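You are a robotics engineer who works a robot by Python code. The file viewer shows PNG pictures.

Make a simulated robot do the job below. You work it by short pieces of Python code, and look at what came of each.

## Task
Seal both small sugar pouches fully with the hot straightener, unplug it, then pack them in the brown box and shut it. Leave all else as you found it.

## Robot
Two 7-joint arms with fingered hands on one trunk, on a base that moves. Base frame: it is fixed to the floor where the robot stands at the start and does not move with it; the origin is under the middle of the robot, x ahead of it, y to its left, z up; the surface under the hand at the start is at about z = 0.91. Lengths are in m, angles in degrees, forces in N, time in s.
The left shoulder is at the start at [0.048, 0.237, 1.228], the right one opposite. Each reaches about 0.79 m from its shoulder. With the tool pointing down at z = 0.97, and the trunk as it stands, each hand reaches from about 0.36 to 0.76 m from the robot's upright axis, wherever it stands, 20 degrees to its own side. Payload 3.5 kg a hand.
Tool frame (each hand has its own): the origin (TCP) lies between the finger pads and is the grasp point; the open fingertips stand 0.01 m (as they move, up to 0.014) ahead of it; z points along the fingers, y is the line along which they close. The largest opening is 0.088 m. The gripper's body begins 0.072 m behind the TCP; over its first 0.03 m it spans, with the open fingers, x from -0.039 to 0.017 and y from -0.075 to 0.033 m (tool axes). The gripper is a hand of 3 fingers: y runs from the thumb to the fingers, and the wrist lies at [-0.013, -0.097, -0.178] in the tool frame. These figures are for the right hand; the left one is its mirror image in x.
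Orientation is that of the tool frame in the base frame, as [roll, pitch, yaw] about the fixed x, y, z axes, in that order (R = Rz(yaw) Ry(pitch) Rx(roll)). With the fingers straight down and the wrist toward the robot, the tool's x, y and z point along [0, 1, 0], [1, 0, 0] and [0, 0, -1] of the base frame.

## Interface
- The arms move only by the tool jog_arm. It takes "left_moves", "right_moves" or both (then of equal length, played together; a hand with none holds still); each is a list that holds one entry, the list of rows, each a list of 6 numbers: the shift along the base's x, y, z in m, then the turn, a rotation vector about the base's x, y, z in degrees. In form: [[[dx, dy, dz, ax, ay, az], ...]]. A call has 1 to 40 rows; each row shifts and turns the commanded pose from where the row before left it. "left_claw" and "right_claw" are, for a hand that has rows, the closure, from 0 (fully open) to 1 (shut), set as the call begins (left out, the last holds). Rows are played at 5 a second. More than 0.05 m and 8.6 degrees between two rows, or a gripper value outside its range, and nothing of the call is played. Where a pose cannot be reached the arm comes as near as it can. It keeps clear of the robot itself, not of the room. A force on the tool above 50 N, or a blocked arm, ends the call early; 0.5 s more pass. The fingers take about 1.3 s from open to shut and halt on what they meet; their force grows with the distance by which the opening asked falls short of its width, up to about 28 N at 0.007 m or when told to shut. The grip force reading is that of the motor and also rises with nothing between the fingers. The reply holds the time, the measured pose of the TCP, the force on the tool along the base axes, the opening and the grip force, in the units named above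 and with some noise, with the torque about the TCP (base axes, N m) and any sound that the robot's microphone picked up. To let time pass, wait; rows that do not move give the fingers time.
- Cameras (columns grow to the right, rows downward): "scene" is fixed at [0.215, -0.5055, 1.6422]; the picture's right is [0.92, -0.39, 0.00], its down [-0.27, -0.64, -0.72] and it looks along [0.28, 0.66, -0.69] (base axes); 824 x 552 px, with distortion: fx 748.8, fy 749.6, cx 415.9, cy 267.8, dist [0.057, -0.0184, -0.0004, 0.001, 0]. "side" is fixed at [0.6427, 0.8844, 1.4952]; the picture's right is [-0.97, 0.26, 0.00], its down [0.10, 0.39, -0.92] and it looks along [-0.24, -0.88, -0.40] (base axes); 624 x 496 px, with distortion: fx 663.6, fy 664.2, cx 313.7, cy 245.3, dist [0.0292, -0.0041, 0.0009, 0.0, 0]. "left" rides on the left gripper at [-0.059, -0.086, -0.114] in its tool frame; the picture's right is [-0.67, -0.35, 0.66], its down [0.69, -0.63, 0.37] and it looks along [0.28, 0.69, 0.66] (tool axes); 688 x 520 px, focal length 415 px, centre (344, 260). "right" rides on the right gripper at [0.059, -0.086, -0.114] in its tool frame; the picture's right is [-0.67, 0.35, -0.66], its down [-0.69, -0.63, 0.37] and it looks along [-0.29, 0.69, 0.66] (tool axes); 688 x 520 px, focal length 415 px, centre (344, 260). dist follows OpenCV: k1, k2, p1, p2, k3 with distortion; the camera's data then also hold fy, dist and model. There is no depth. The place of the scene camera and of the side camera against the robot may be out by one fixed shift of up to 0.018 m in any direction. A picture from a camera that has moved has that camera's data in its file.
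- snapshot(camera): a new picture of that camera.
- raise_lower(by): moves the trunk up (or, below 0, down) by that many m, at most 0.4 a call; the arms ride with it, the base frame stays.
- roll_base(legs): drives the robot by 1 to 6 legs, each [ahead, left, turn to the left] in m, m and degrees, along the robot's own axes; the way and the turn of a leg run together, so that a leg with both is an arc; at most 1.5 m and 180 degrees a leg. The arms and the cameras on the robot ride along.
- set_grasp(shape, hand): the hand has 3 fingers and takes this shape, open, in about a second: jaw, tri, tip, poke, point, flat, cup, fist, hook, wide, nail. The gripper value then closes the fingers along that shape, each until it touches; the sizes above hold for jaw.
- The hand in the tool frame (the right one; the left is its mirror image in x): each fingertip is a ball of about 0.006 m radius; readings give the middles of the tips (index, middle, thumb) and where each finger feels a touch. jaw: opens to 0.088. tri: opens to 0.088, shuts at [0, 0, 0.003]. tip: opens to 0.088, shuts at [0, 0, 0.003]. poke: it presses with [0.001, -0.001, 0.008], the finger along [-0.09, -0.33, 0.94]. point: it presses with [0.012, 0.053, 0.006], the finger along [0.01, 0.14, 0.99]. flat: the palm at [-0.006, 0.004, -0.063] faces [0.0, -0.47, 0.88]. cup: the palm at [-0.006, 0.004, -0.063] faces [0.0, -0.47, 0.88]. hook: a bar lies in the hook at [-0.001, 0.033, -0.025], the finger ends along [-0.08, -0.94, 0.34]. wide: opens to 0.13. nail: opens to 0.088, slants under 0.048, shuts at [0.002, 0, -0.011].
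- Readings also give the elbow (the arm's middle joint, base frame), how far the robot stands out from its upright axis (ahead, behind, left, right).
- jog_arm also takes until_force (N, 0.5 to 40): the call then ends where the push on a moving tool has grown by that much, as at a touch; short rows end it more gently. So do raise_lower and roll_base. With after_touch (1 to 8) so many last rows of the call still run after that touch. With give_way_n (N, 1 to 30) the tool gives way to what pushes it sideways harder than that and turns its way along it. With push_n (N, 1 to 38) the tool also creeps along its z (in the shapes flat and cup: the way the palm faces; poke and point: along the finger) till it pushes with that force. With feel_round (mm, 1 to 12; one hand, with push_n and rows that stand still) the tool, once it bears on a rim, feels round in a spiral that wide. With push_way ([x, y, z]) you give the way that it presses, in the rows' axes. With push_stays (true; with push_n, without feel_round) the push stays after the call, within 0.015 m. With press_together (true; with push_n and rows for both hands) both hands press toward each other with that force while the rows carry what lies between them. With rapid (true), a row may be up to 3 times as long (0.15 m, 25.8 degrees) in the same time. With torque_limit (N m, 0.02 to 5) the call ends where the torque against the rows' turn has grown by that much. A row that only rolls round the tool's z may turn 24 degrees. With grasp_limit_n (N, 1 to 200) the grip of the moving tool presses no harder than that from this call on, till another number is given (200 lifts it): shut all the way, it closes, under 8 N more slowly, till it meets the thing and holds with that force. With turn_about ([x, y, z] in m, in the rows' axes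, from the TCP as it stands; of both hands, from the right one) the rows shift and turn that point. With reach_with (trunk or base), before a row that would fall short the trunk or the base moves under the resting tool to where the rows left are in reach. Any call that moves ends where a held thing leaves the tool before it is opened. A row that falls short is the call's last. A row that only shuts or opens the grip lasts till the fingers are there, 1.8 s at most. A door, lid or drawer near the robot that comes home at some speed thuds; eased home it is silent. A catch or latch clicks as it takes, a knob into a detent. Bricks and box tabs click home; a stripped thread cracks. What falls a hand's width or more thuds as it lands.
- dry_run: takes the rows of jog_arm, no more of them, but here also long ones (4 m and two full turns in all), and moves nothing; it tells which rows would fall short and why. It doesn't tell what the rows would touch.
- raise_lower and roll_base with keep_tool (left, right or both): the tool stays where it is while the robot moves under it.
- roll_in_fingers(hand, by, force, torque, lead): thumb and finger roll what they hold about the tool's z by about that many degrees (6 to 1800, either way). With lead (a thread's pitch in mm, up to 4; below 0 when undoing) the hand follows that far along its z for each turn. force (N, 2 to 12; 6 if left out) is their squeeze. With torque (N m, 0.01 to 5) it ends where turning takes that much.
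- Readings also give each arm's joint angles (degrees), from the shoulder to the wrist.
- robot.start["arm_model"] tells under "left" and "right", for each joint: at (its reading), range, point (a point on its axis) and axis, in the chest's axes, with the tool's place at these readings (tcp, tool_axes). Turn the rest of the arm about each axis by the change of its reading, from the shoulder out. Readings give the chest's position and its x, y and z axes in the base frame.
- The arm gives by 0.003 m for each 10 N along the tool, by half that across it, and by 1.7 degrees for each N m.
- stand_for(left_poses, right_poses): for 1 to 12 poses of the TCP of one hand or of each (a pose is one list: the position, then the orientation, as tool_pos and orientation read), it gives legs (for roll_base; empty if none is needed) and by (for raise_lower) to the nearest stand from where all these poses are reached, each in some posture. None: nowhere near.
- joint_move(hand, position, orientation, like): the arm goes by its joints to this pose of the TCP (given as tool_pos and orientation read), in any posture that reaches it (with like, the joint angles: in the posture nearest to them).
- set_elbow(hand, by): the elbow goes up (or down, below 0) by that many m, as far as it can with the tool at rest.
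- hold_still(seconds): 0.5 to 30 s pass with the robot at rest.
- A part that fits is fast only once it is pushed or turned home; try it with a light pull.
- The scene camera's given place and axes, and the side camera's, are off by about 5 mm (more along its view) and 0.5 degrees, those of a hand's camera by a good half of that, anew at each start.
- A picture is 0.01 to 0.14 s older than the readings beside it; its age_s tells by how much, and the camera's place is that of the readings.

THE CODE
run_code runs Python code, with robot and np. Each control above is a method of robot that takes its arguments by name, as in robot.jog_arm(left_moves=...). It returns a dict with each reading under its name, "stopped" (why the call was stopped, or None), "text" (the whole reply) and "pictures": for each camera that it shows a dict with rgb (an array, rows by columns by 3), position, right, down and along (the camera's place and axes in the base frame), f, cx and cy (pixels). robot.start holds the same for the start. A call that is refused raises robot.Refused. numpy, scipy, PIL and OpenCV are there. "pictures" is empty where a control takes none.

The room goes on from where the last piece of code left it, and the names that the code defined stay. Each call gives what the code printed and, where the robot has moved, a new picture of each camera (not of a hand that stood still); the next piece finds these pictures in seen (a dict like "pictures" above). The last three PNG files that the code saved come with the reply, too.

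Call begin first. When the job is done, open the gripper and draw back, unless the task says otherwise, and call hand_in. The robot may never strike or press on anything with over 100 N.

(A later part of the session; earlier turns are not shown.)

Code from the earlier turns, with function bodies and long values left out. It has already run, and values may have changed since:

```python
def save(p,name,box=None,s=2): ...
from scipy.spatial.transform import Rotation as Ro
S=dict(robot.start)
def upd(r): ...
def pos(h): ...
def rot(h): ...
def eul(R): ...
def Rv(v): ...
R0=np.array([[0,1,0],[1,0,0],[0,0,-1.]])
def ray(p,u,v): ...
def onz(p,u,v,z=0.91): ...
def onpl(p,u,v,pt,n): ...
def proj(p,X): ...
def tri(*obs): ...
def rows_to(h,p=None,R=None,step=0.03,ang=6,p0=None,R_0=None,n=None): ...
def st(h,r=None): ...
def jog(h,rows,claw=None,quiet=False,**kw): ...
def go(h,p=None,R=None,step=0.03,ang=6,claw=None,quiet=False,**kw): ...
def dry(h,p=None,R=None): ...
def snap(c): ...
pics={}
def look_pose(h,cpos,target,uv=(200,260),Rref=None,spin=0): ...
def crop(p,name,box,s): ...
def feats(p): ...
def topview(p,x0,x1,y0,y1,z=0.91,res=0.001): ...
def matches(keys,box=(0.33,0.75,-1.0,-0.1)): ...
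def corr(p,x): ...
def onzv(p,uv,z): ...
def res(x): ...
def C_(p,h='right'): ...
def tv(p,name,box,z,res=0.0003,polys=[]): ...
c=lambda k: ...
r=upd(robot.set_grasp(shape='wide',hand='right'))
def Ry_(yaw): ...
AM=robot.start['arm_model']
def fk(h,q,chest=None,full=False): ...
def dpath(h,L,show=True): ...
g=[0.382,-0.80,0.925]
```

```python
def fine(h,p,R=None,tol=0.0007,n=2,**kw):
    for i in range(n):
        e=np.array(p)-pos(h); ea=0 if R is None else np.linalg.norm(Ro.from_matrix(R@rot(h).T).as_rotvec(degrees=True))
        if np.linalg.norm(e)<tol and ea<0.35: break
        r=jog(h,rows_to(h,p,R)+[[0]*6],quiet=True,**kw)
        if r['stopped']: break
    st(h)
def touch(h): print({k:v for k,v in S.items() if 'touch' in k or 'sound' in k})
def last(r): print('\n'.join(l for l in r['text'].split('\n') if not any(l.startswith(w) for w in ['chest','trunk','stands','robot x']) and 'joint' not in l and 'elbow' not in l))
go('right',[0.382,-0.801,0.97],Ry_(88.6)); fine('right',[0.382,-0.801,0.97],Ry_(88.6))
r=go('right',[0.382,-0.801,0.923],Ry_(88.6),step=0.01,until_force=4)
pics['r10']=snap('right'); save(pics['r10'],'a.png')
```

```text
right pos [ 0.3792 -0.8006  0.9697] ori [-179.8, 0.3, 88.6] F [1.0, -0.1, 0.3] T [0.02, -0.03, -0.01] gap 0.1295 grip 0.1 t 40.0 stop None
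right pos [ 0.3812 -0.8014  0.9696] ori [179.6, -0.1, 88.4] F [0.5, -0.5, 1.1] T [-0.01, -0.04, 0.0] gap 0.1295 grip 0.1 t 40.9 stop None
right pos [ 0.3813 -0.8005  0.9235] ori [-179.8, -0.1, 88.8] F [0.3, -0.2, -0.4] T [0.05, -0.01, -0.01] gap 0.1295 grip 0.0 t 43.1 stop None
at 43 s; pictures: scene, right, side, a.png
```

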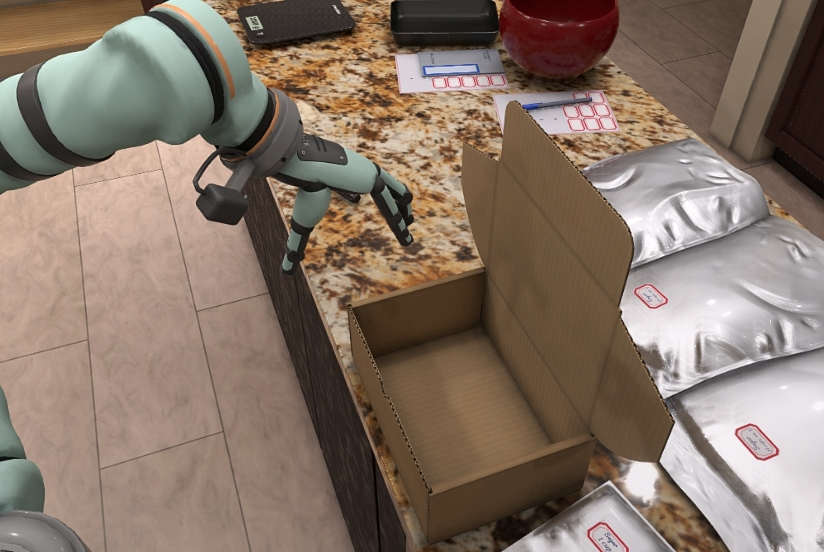

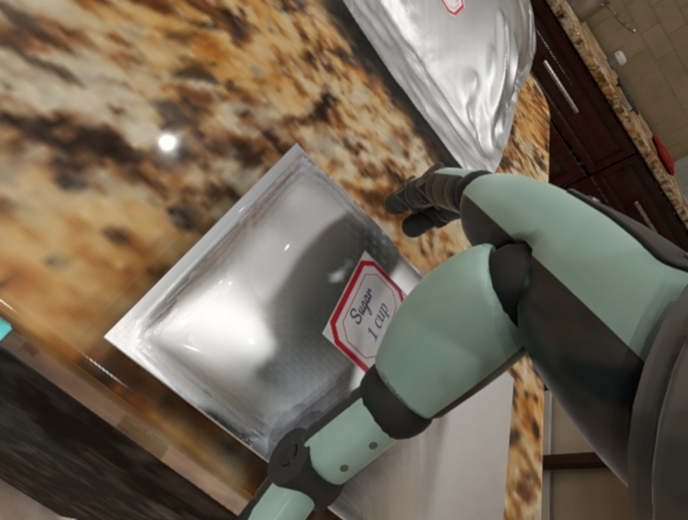

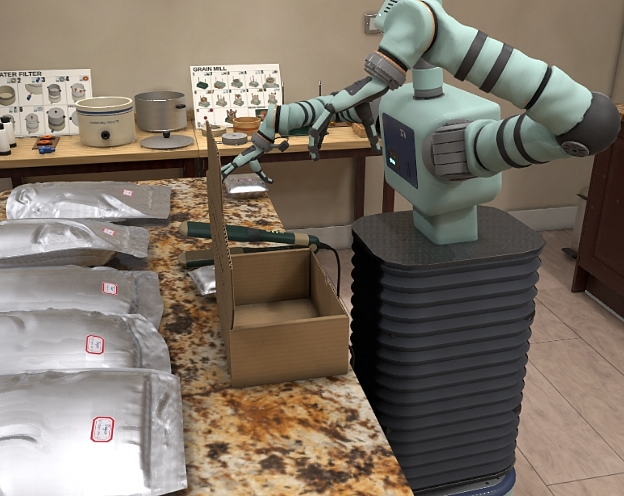

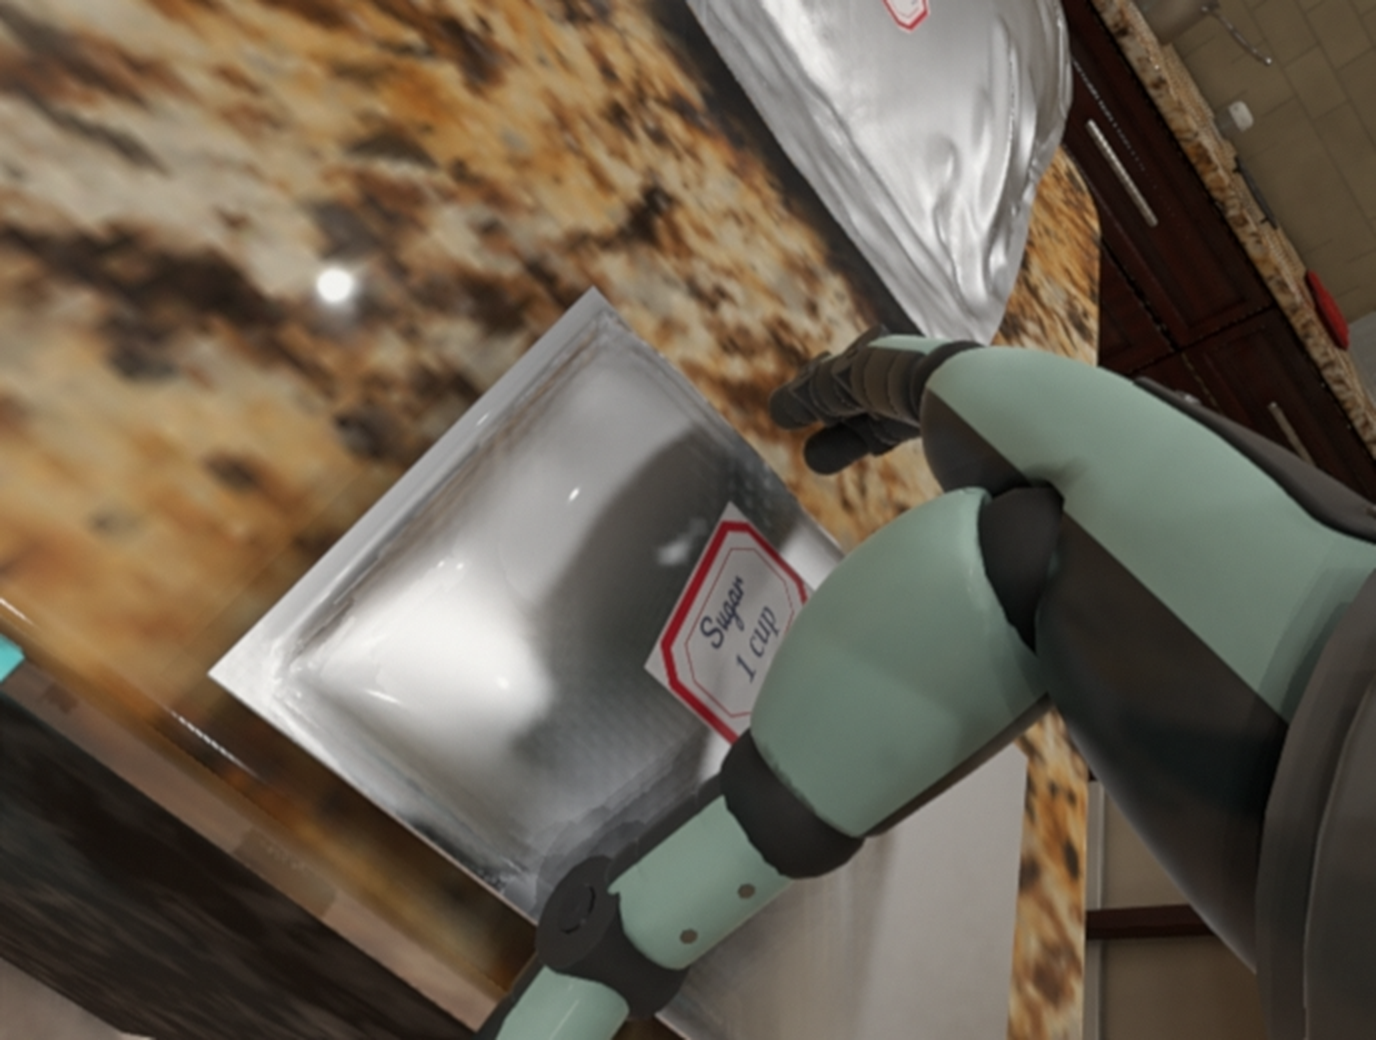

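```python
r=jog('right',[[0]*6]*3,claw=0.15,grasp_limit_n=8)
r=jog('right',[[0]*6]*8,claw=0.6,grasp_limit_n=8); last(r)
pics['r11']=snap('right'); save(pics['r11'],'a.png'); crop(snap('side'),'b.png',(200,130,300,220),10)
```

```text
right pos [ 0.3809 -0.8005  0.9238] ori [-179.8, -0.1, 88.8] F [-0.2, 0.1, 0.5] T [0.01, 0.0, 0.03] gap 0.1088 grip 0.0 t 44.7 stop None
right pos [ 0.3827 -0.8008  0.925 ] ori [-179.6, 0.0, 88.7] F [-2.0, -1.6, 4.5] T [0.04, 0.17, 0.05] gap 0.0971 grip 8.2 t 46.7 stop None
clock: 46.7
left_tool_pos: [0.339, -0.0546, 1.2197]
left_orientation: [179.8, -0.3, 90.1]
left_wrist_force: [0.5, 0.1, -0.4]
left_mean force: [-0.02, 0.05, -0.05]
left_torque: [0.03, -0.02, 0.0]
left_finger_gap: 0.0878
left_grip_force: 0.0
left_shape: jaw
left_fingertips: [[-0.0053, 0.0491, 0.0017], [0.0097, 0.05, 0.0024], [-0.0005, -0.0504, 0.0004]]
right_tool_pos: [0.3827, -0.8008, 0.925]
right_orientation: [-179.6, 0.0, 88.7]
right_wrist_force: [-2.0, -1.6, 4.5]
right_mean force: [-0.97, -0.21, 2.28]
right_torque: [0.04, 0.17, 0.05]
right_finger_gap: 0.0971
right_grip_force: 8.2
right_shape: wide
right_fingertips: [[0.0051, 0.0552, -0.0009], [-0.0084, 0.051, 0.0028], [0.0, -0.0582, -0.0039]]
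right_touch: [[0.0059, 0.0501, -0.0081], [-0.0096, 0.0501, -0.007], [-0.0005, -0.055, -0.0071]]
at 47 s; pictures: scene, right, side, a.png, b.png
```

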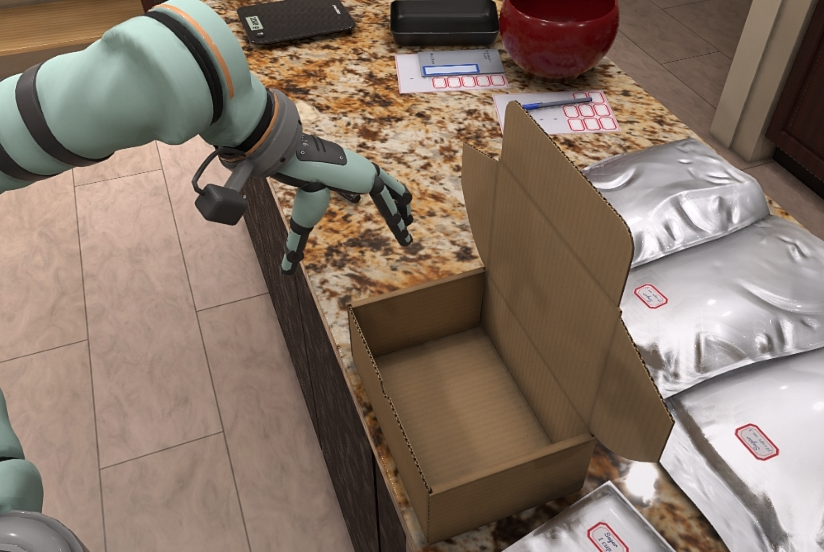

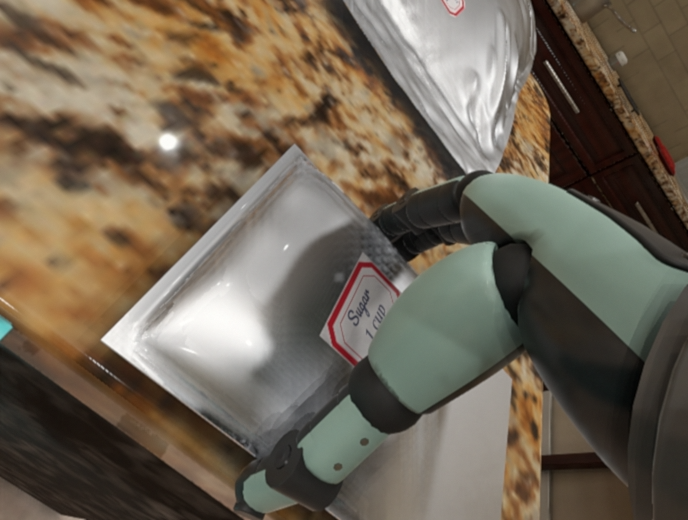

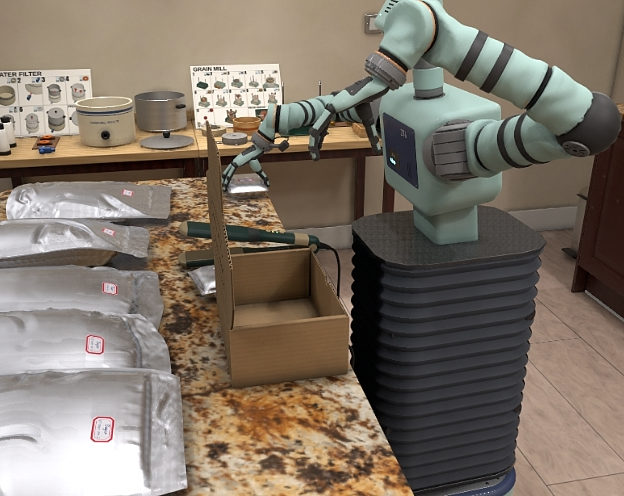

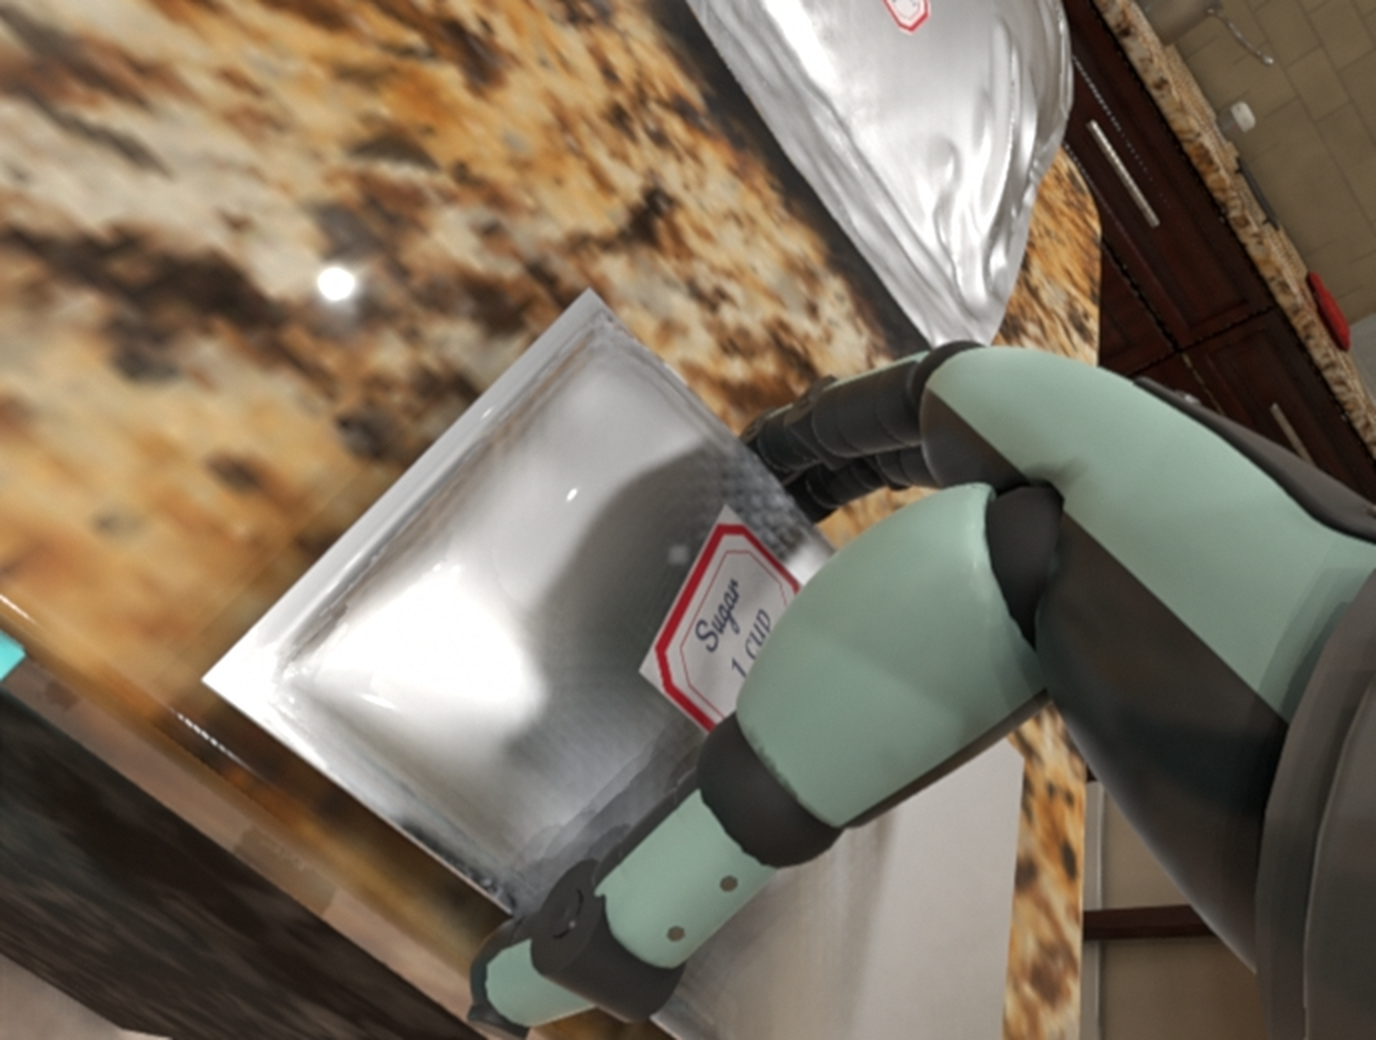

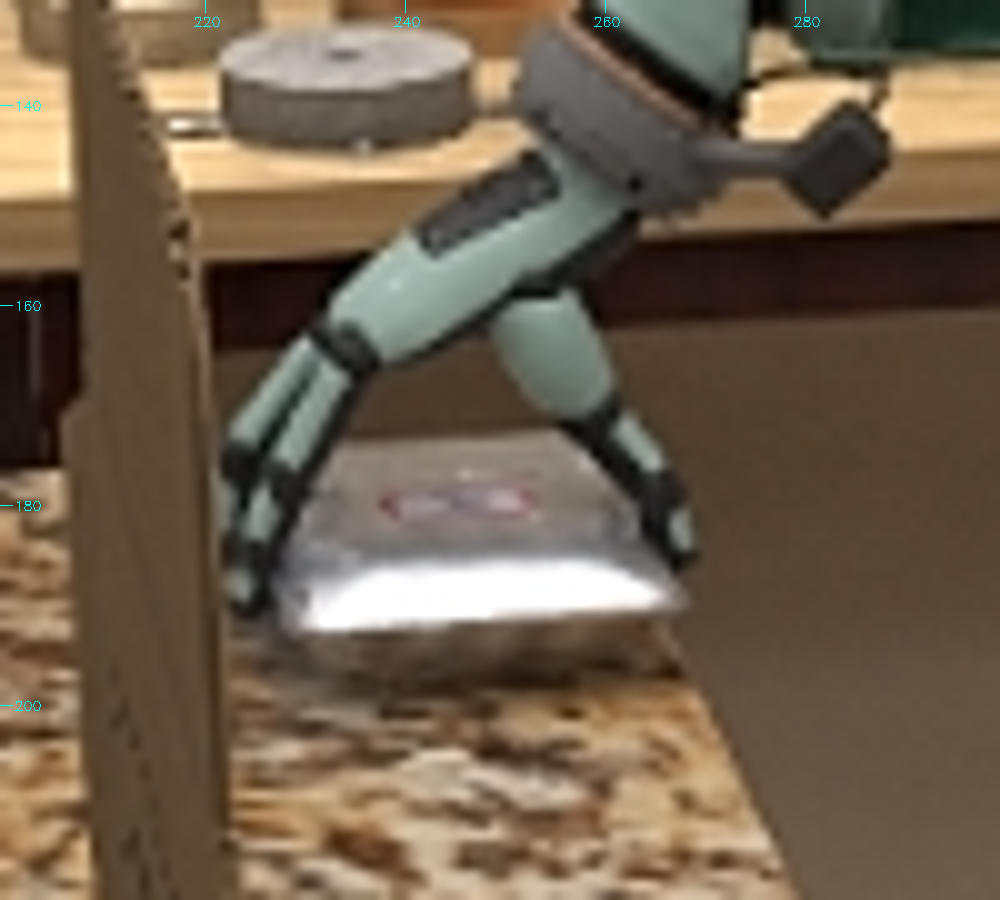

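```python
r=jog('right',[[0,0,0.003,0,0,0]]*3+[[0]*6]*3); print(S['right_mean force'],S.get('right_touch'))
pa=snap('right')
r=jog('right',[[0.008,0.006,0,0,0,0]]*6+[[0]*6]*3); print(S['right_mean force'],S.get('right_touch'))
pics['r12']=snap('right'); save(pics['r12'],'a.png'); crop(snap('side'),'b.png',(180,130,300,220),10)
```

```text
right pos [ 0.3812 -0.8007  0.9335] ori [-179.7, 0.0, 88.7] F [-2.5, -0.7, 3.8] T [0.0, 0.15, 0.04] gap 0.0927 grip 8.0 t 48.0 stop None
[-0.99, -0.67, 1.73] [[0.0042, 0.046, -0.0041], [-0.0091, 0.0466, -0.0032], [-0.0006, -0.053, 0.0001]]
right pos [ 0.43   -0.7629  0.9336] ori [-179.9, 0.0, 88.8] F [-0.1, -0.8, 1.6] T [0.02, 0.1, -0.01] gap 0.0922 grip 8.4 t 49.9 stop None
[-0.53, -0.77, 1.73] [[0.006, 0.0462, -0.0046], [-0.0092, 0.0456, -0.0026], [0.0009, -0.0519, -0.0005]]
at 50 s; pictures: scene, right, side, a.png, b.png
```

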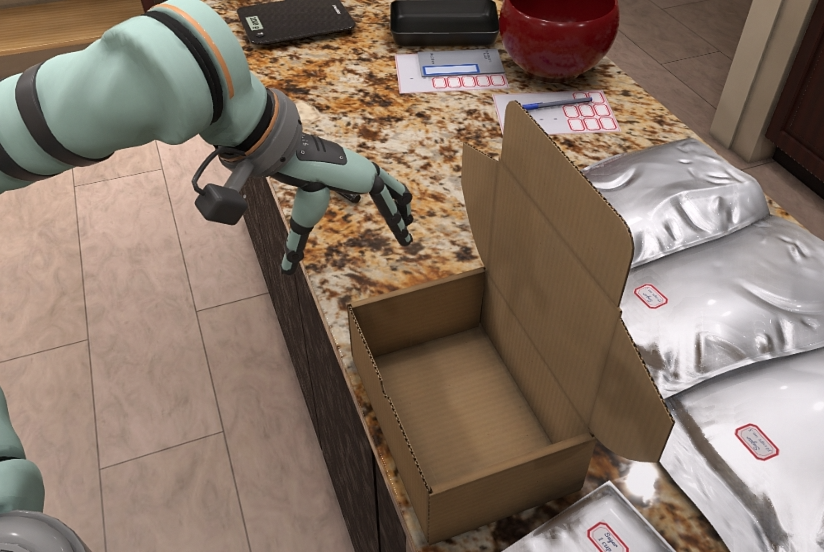

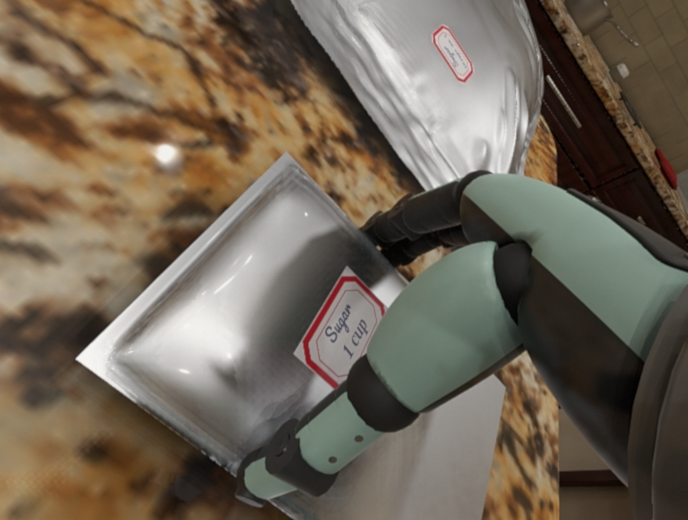

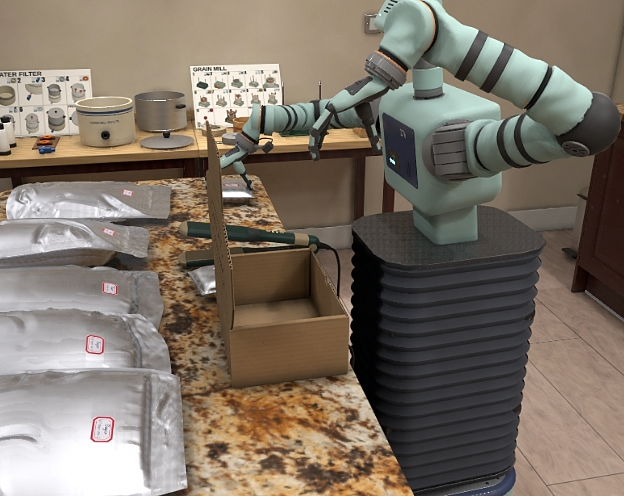

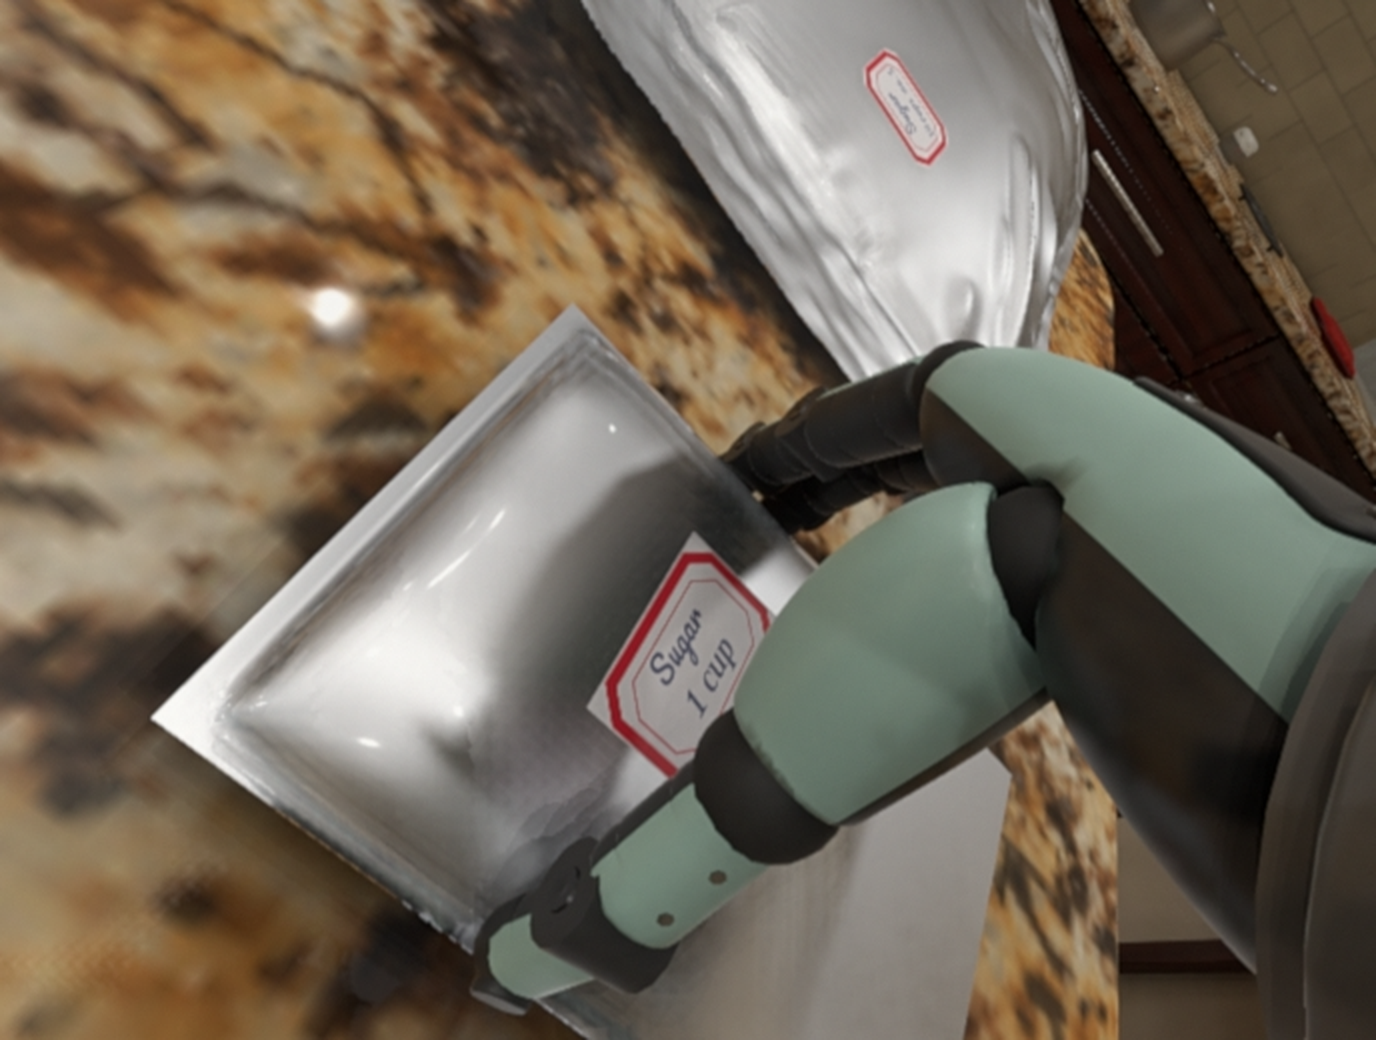

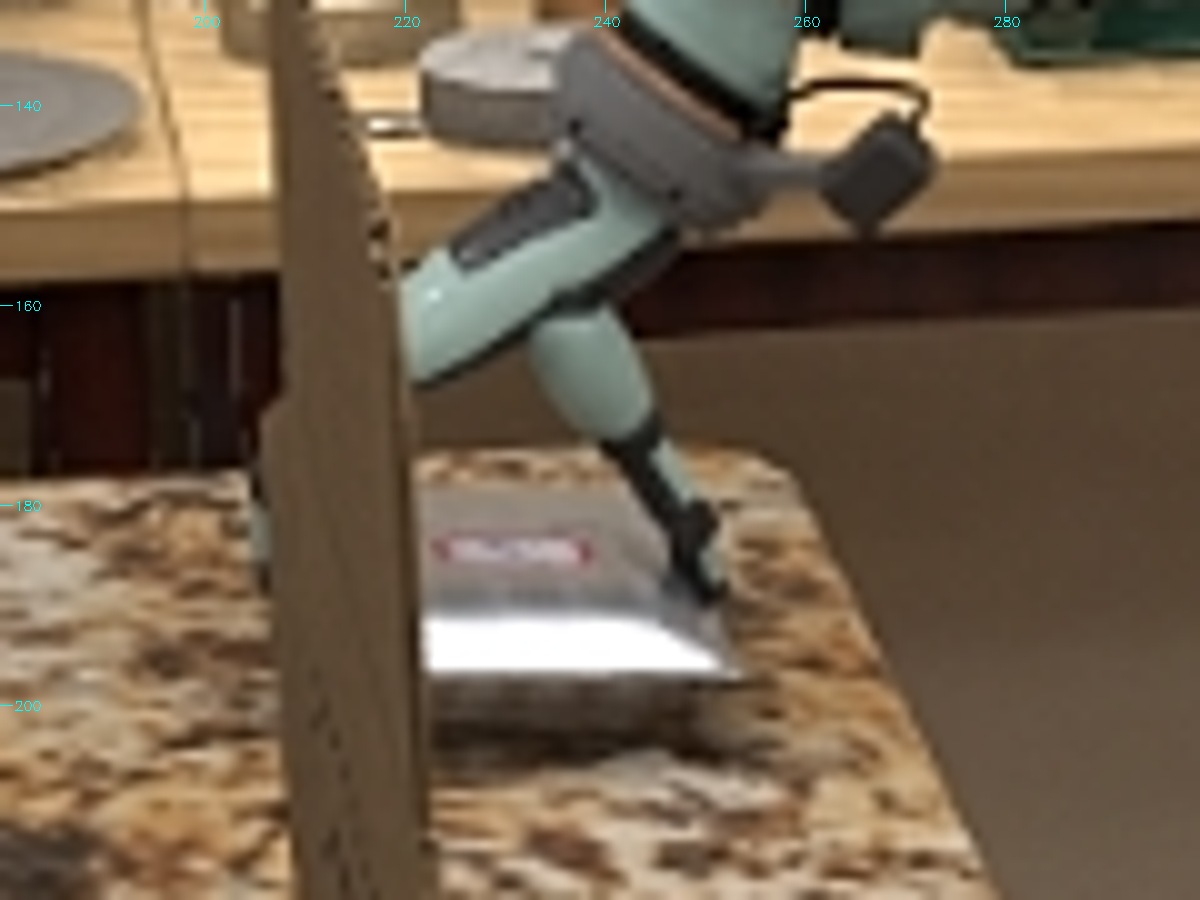

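```python
print(S['right_fingertips'])
jog('right',[[0]*6]*4,claw=0.0)
p_=snap('right'); pics['r13']=p_
tv(C_(p_),'a.png',(0.34,0.52,-0.90,-0.67),0.931,0.00025)
```

```text
[[0.0056, 0.051, 0.0006], [-0.0092, 0.0468, 0.0028], [-0.0002, -0.056, -0.0025]]
right pos [ 0.43   -0.7629  0.9332] ori [-180.0, 0.0, 88.8] F [0.3, 0.7, -0.1] T [-0.01, -0.03, 0.03] gap 0.1297 grip 0.1 t 51.9 stop None
at 52 s; pictures: scene, right, side, a.png
```

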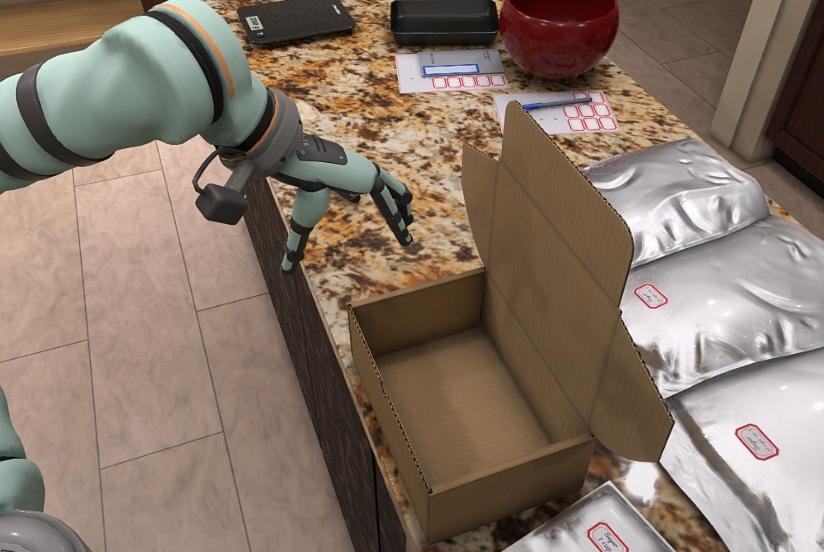

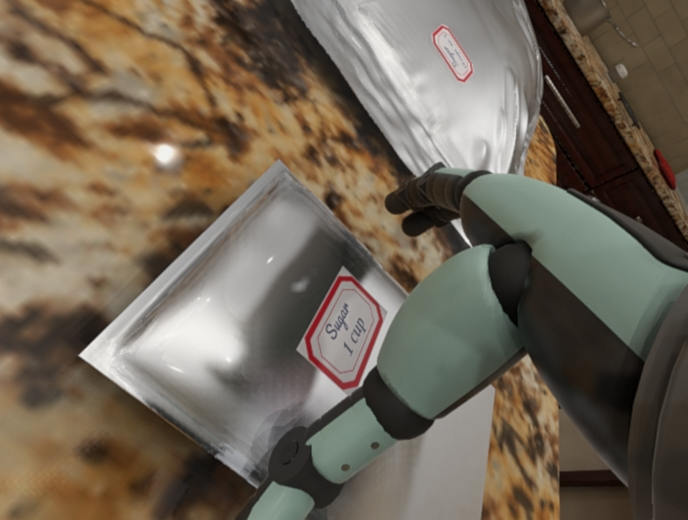

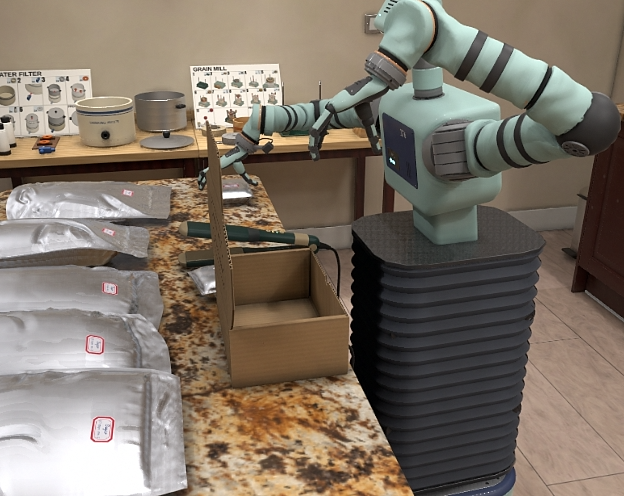

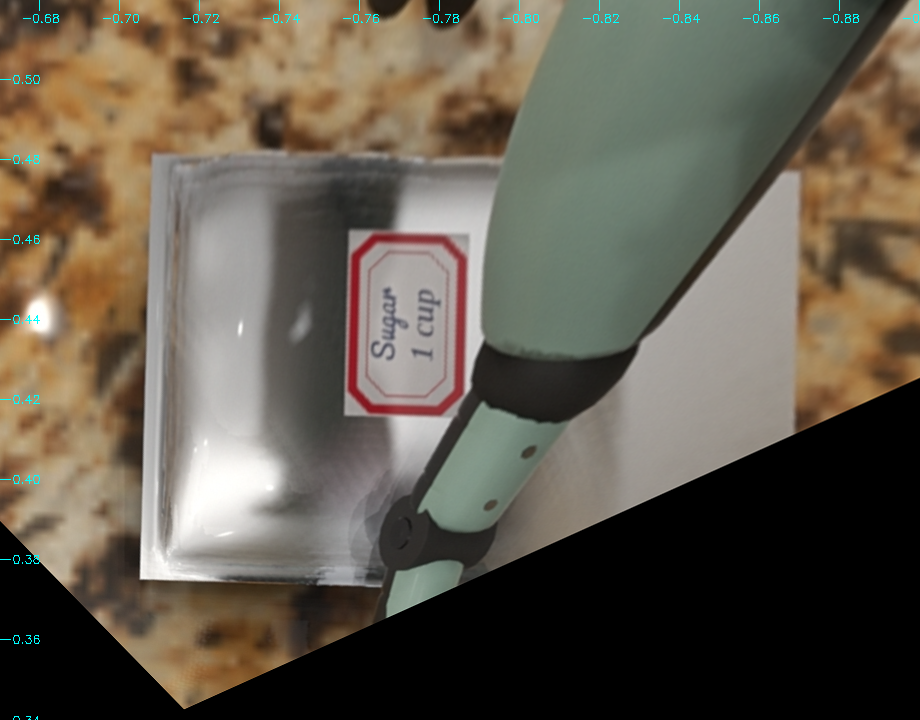

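```python
def tilt(yaw,t): return Ry_(yaw)@Rv([t,0,0])
Rg=tilt(88.6,-4); print(eul(Rg), Rg@np.array([0,-0.057,0]))
g=[0.428,-0.763,0.9185]
go('right',g,Rg,step=0.005,until_force=4); fine('right',g,Rg)
r=jog('right',[[0]*6]*3,claw=0.13,grasp_limit_n=8)
r=jog('right',[[0]*6]*8,claw=0.6,grasp_limit_n=8); print(S['right_mean force'],S['right_fingertips'],S.get('right_touch'))
for i in range(3):
    r=jog('right',[[0,0,0.002,0,0,0]]*2+[[0]*6]*3); print(S['right_mean force'],S['right_fingertips'],S.get('right_touch'))
    if r['stopped']: break
pics['r14']=snap('right'); save(pics['r14'],'a.png'); crop(snap('side'),'b.png',(180,130,300,220),10)
```

```text
[176.    0.   88.6] [-0.0568  0.0014 -0.004 ]
right pos [ 0.4273 -0.7643  0.9199] ori [176.2, 0.1, 88.6] F [-0.5, -1.3, 1.7] T [0.0, 0.11, 0.03] gap 0.1297 grip 0.0 t 53.0 stop None
right pos [ 0.4293 -0.7614  0.917 ] ori [175.6, 0.1, 88.3] F [-1.1, 0.2, 2.3] T [0.0, 0.13, 0.05] gap 0.1297 grip 0.0 t 54.3 stop None
right pos [ 0.4278 -0.7622  0.9186] ori [175.6, 0.1, 88.2] F [-1.4, -0.6, 3.9] T [-0.02, 0.12, 0.01] gap 0.1192 grip 5.0 t 56.5 stop None
right pos [ 0.4282 -0.7637  0.9177] ori [175.6, 0.0, 88.1] F [1.9, -0.4, 3.9] T [-0.03, 0.08, 0.0] gap 0.1073 grip 5.4 t 58.6 stop None
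[-0.76, 0.18, 3.14] [[0.0058, 0.0588, -0.0041], [-0.0094, 0.0572, -0.0008], [0.0004, -0.0615, -0.0047]] [[0.0062, 0.0545, -0.0133], None, [-0.0009, -0.052, -0.0173]]
right pos [ 0.4302 -0.7622  0.9209] ori [175.3, 0.0, 88.3] F [0.8, 0.0, 0.8] T [-0.01, -0.01, 0.0] gap 0.1029 grip 8.2 t 59.7 stop None
[1.02, -0.31, 0.73] [[0.0056, 0.0571, -0.0021], [-0.0086, 0.0552, 0.0014], [0.0002, -0.059, -0.0036]] [[0.0051, 0.053, -0.0078], [-0.0088, 0.0522, -0.0055], [0.0001, -0.052, -0.0156]]
right pos [ 0.4285 -0.7611  0.9231] ori [175.4, -0.1, 88.3] F [-0.2, 0.1, -1.7] T [0.03, -0.02, -0.01] gap 0.1016 grip 7.9 t 60.9 stop None
[-0.02, 0.26, -1.73] [[0.0056, 0.0571, -0.0021], [-0.0086, 0.0552, 0.0014], [0.0001, -0.0576, -0.0028]] [[0.0051, 0.0513, -0.0045], [-0.0088, 0.0522, -0.0023], [0.0003, -0.0513, -0.0139]]
right pos [ 0.4276 -0.7608  0.9279] ori [175.4, -0.1, 88.3] F [0.5, 0.3, -1.2] T [0.01, -0.01, 0.0] gap 0.1015 grip 8.3 t 61.9 stop None
[-0.21, -0.11, -1.59] [[0.0053, 0.0562, -0.0018], [-0.0086, 0.0552, 0.0014], [0.0001, -0.0576, -0.0028]] [[0.0053, 0.0523, -0.0025], [-0.0092, 0.0521, -0.002], [-0.0006, -0.0515, -0.0144]]
at 62 s; pictures: scene, right, side, a.png, b.png
```

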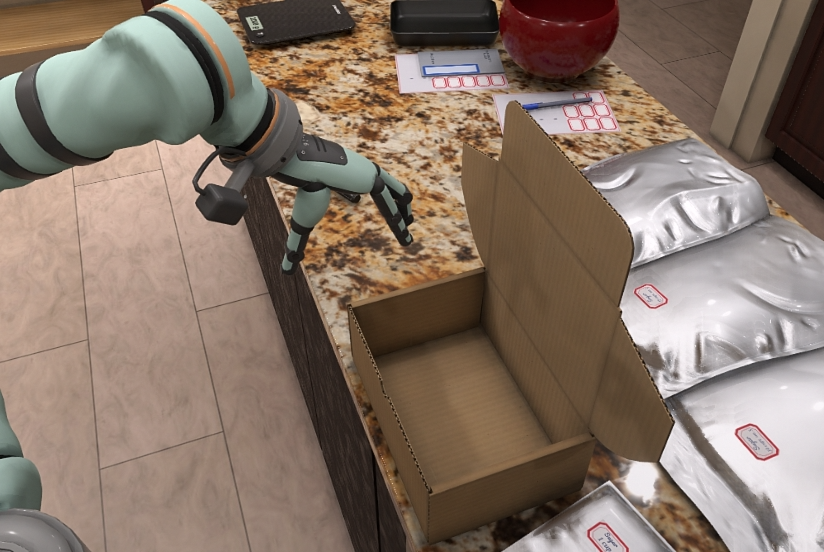

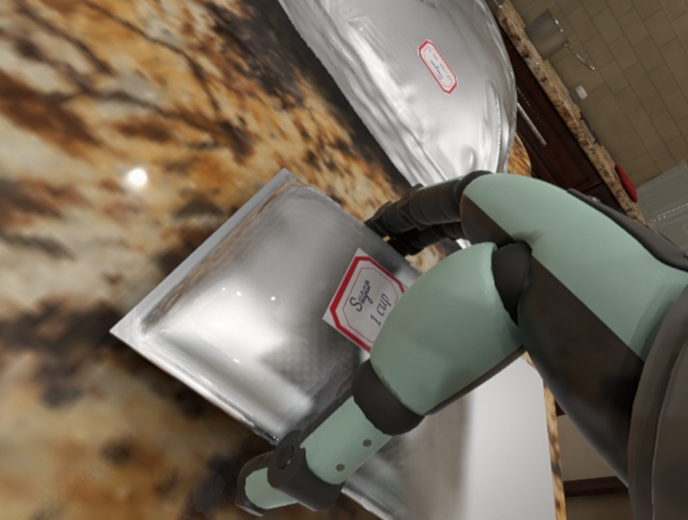

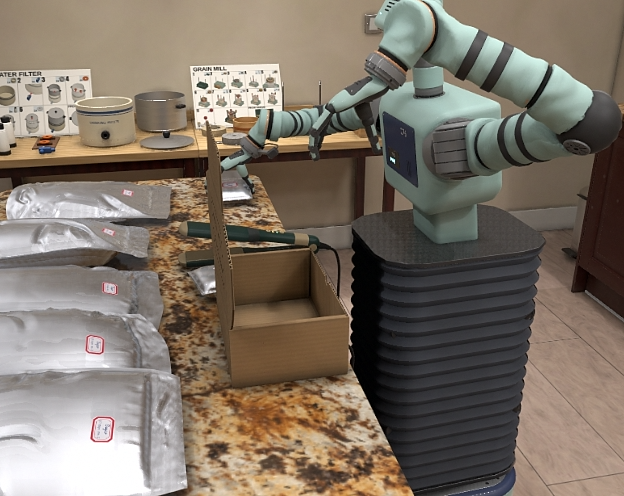

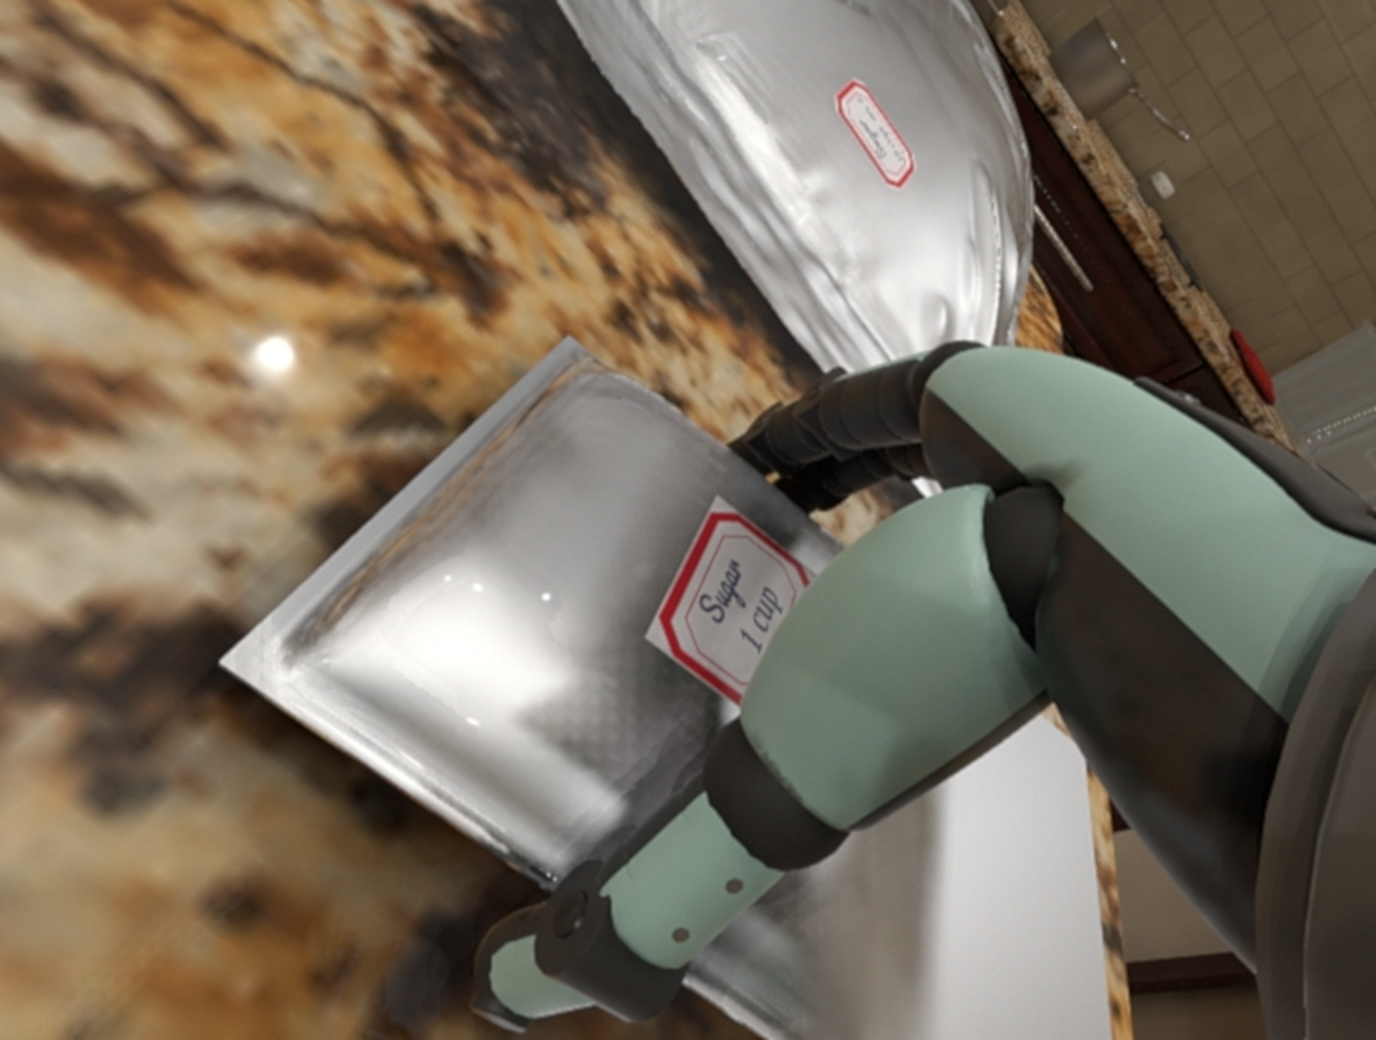

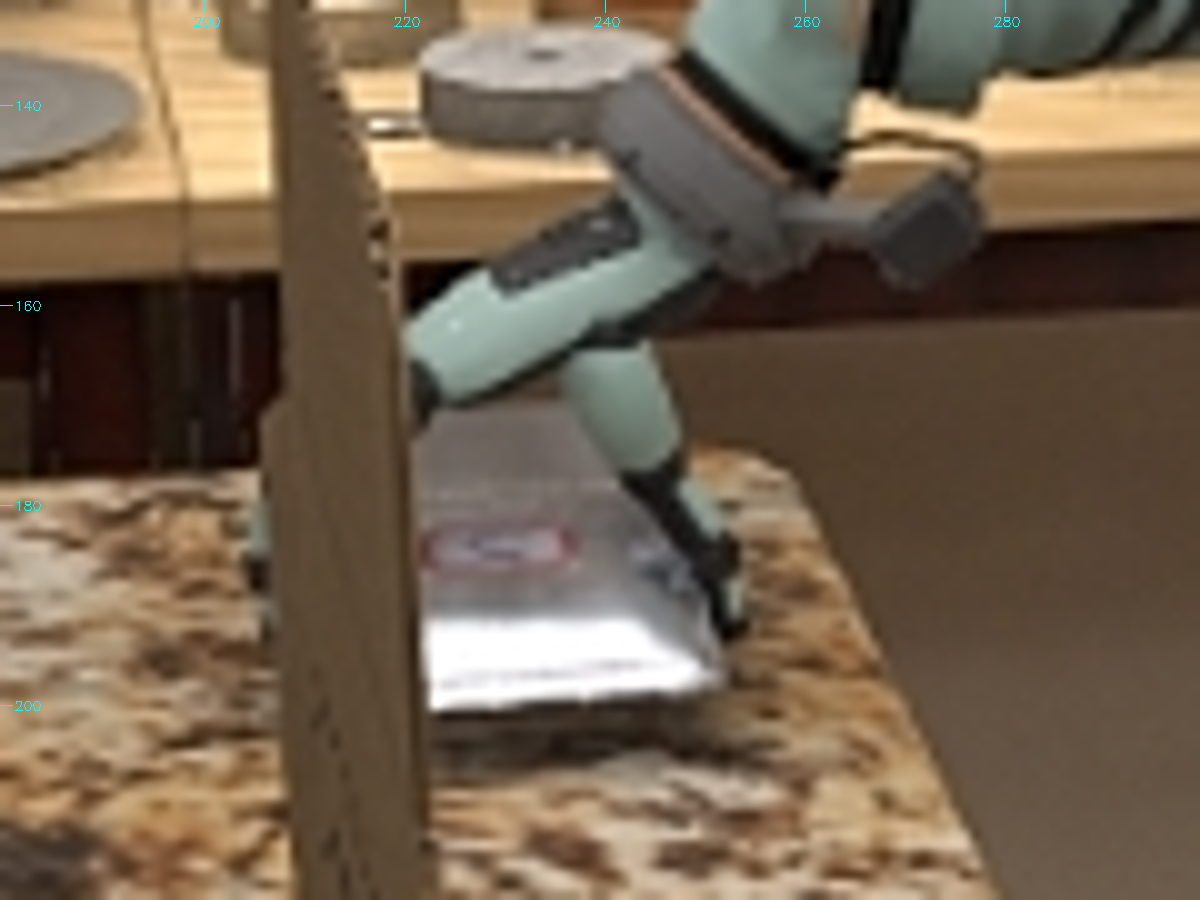

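```python
r=jog('right',[[0]*6]*5,claw=0.6,grasp_limit_n=12); print(S['right_mean force'],S['right_fingertips'],S.get('right_touch'))
for i in range(3):
    r=jog('right',[[0,0,0.002,0,0,0]]*2+[[0]*6]*5); print(S['right_mean force'],S['right_fingertips'],S.get('right_touch'))
    if r['stopped']: break
pics['r14']=snap('right'); crop(snap('side'),'b.png',(180,130,300,220),10)
```

```text
right pos [ 0.4276 -0.7608  0.928 ] ori [175.4, -0.1, 88.3] F [0.3, -0.4, -1.5] T [0.03, -0.01, 0.0] gap 0.1015 grip 12.2 t 63.2 stop None
[-0.46, -0.04, -1.79] [[0.0053, 0.0562, -0.0018], [-0.0082, 0.0541, 0.0007], [0.0012, -0.0576, -0.0039]] [[0.0055, 0.052, -0.0021], [-0.0089, 0.0521, -0.0039], [0.0009, -0.0517, -0.0134]]
right pos [ 0.428  -0.7627  0.9368] ori [174.9, 0.0, 88.3] F [-2.2, -0.6, 6.9] T [-0.02, -0.16, -0.02] gap 0.0932 grip 4.6 t 65.1 stop None
[-0.94, -0.05, 3.27] [[0.0055, 0.0494, 0.0019], [-0.0087, 0.0502, 0.0031], [0.0, -0.0498, 0.0001]] [[0.0051, 0.0468, 0.0048], [-0.0087, 0.047, 0.0049], [0.0001, -0.0451, -0.0153]]
right pos [ 0.4288 -0.7623  0.9386] ori [175.2, 0.0, 88.3] F [-1.9, 0.0, 2.2] T [-0.03, -0.03, 0.02] gap 0.0925 grip 4.8 t 66.6 stop None
[-1.71, 0.11, 1.94] [[0.004, 0.0482, 0.0022], [-0.0088, 0.0506, 0.0044], [-0.0003, -0.0515, -0.0006]] [[0.0041, 0.0461, 0.0065], [-0.0088, 0.0458, 0.0058], [-0.0003, -0.0449, -0.0128]]
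right pos [ 0.429  -0.7633  0.9428] ori [175.2, 0.0, 88.3] F [-2.6, -0.1, 3.5] T [0.02, -0.06, -0.03] gap 0.0857 grip 5.2 t 68.1 stop None
[-1.45, 0.73, 2.76] [[0.0047, 0.0451, 0.0044], [-0.0093, 0.0462, 0.0045], [0.0002, -0.0515, 0.001]] [[0.005, 0.0418, 0.0064], [-0.0092, 0.0432, 0.0066], [0.001, -0.0429, -0.0123]]
at 68 s; pictures: scene, right, side, b.png
```

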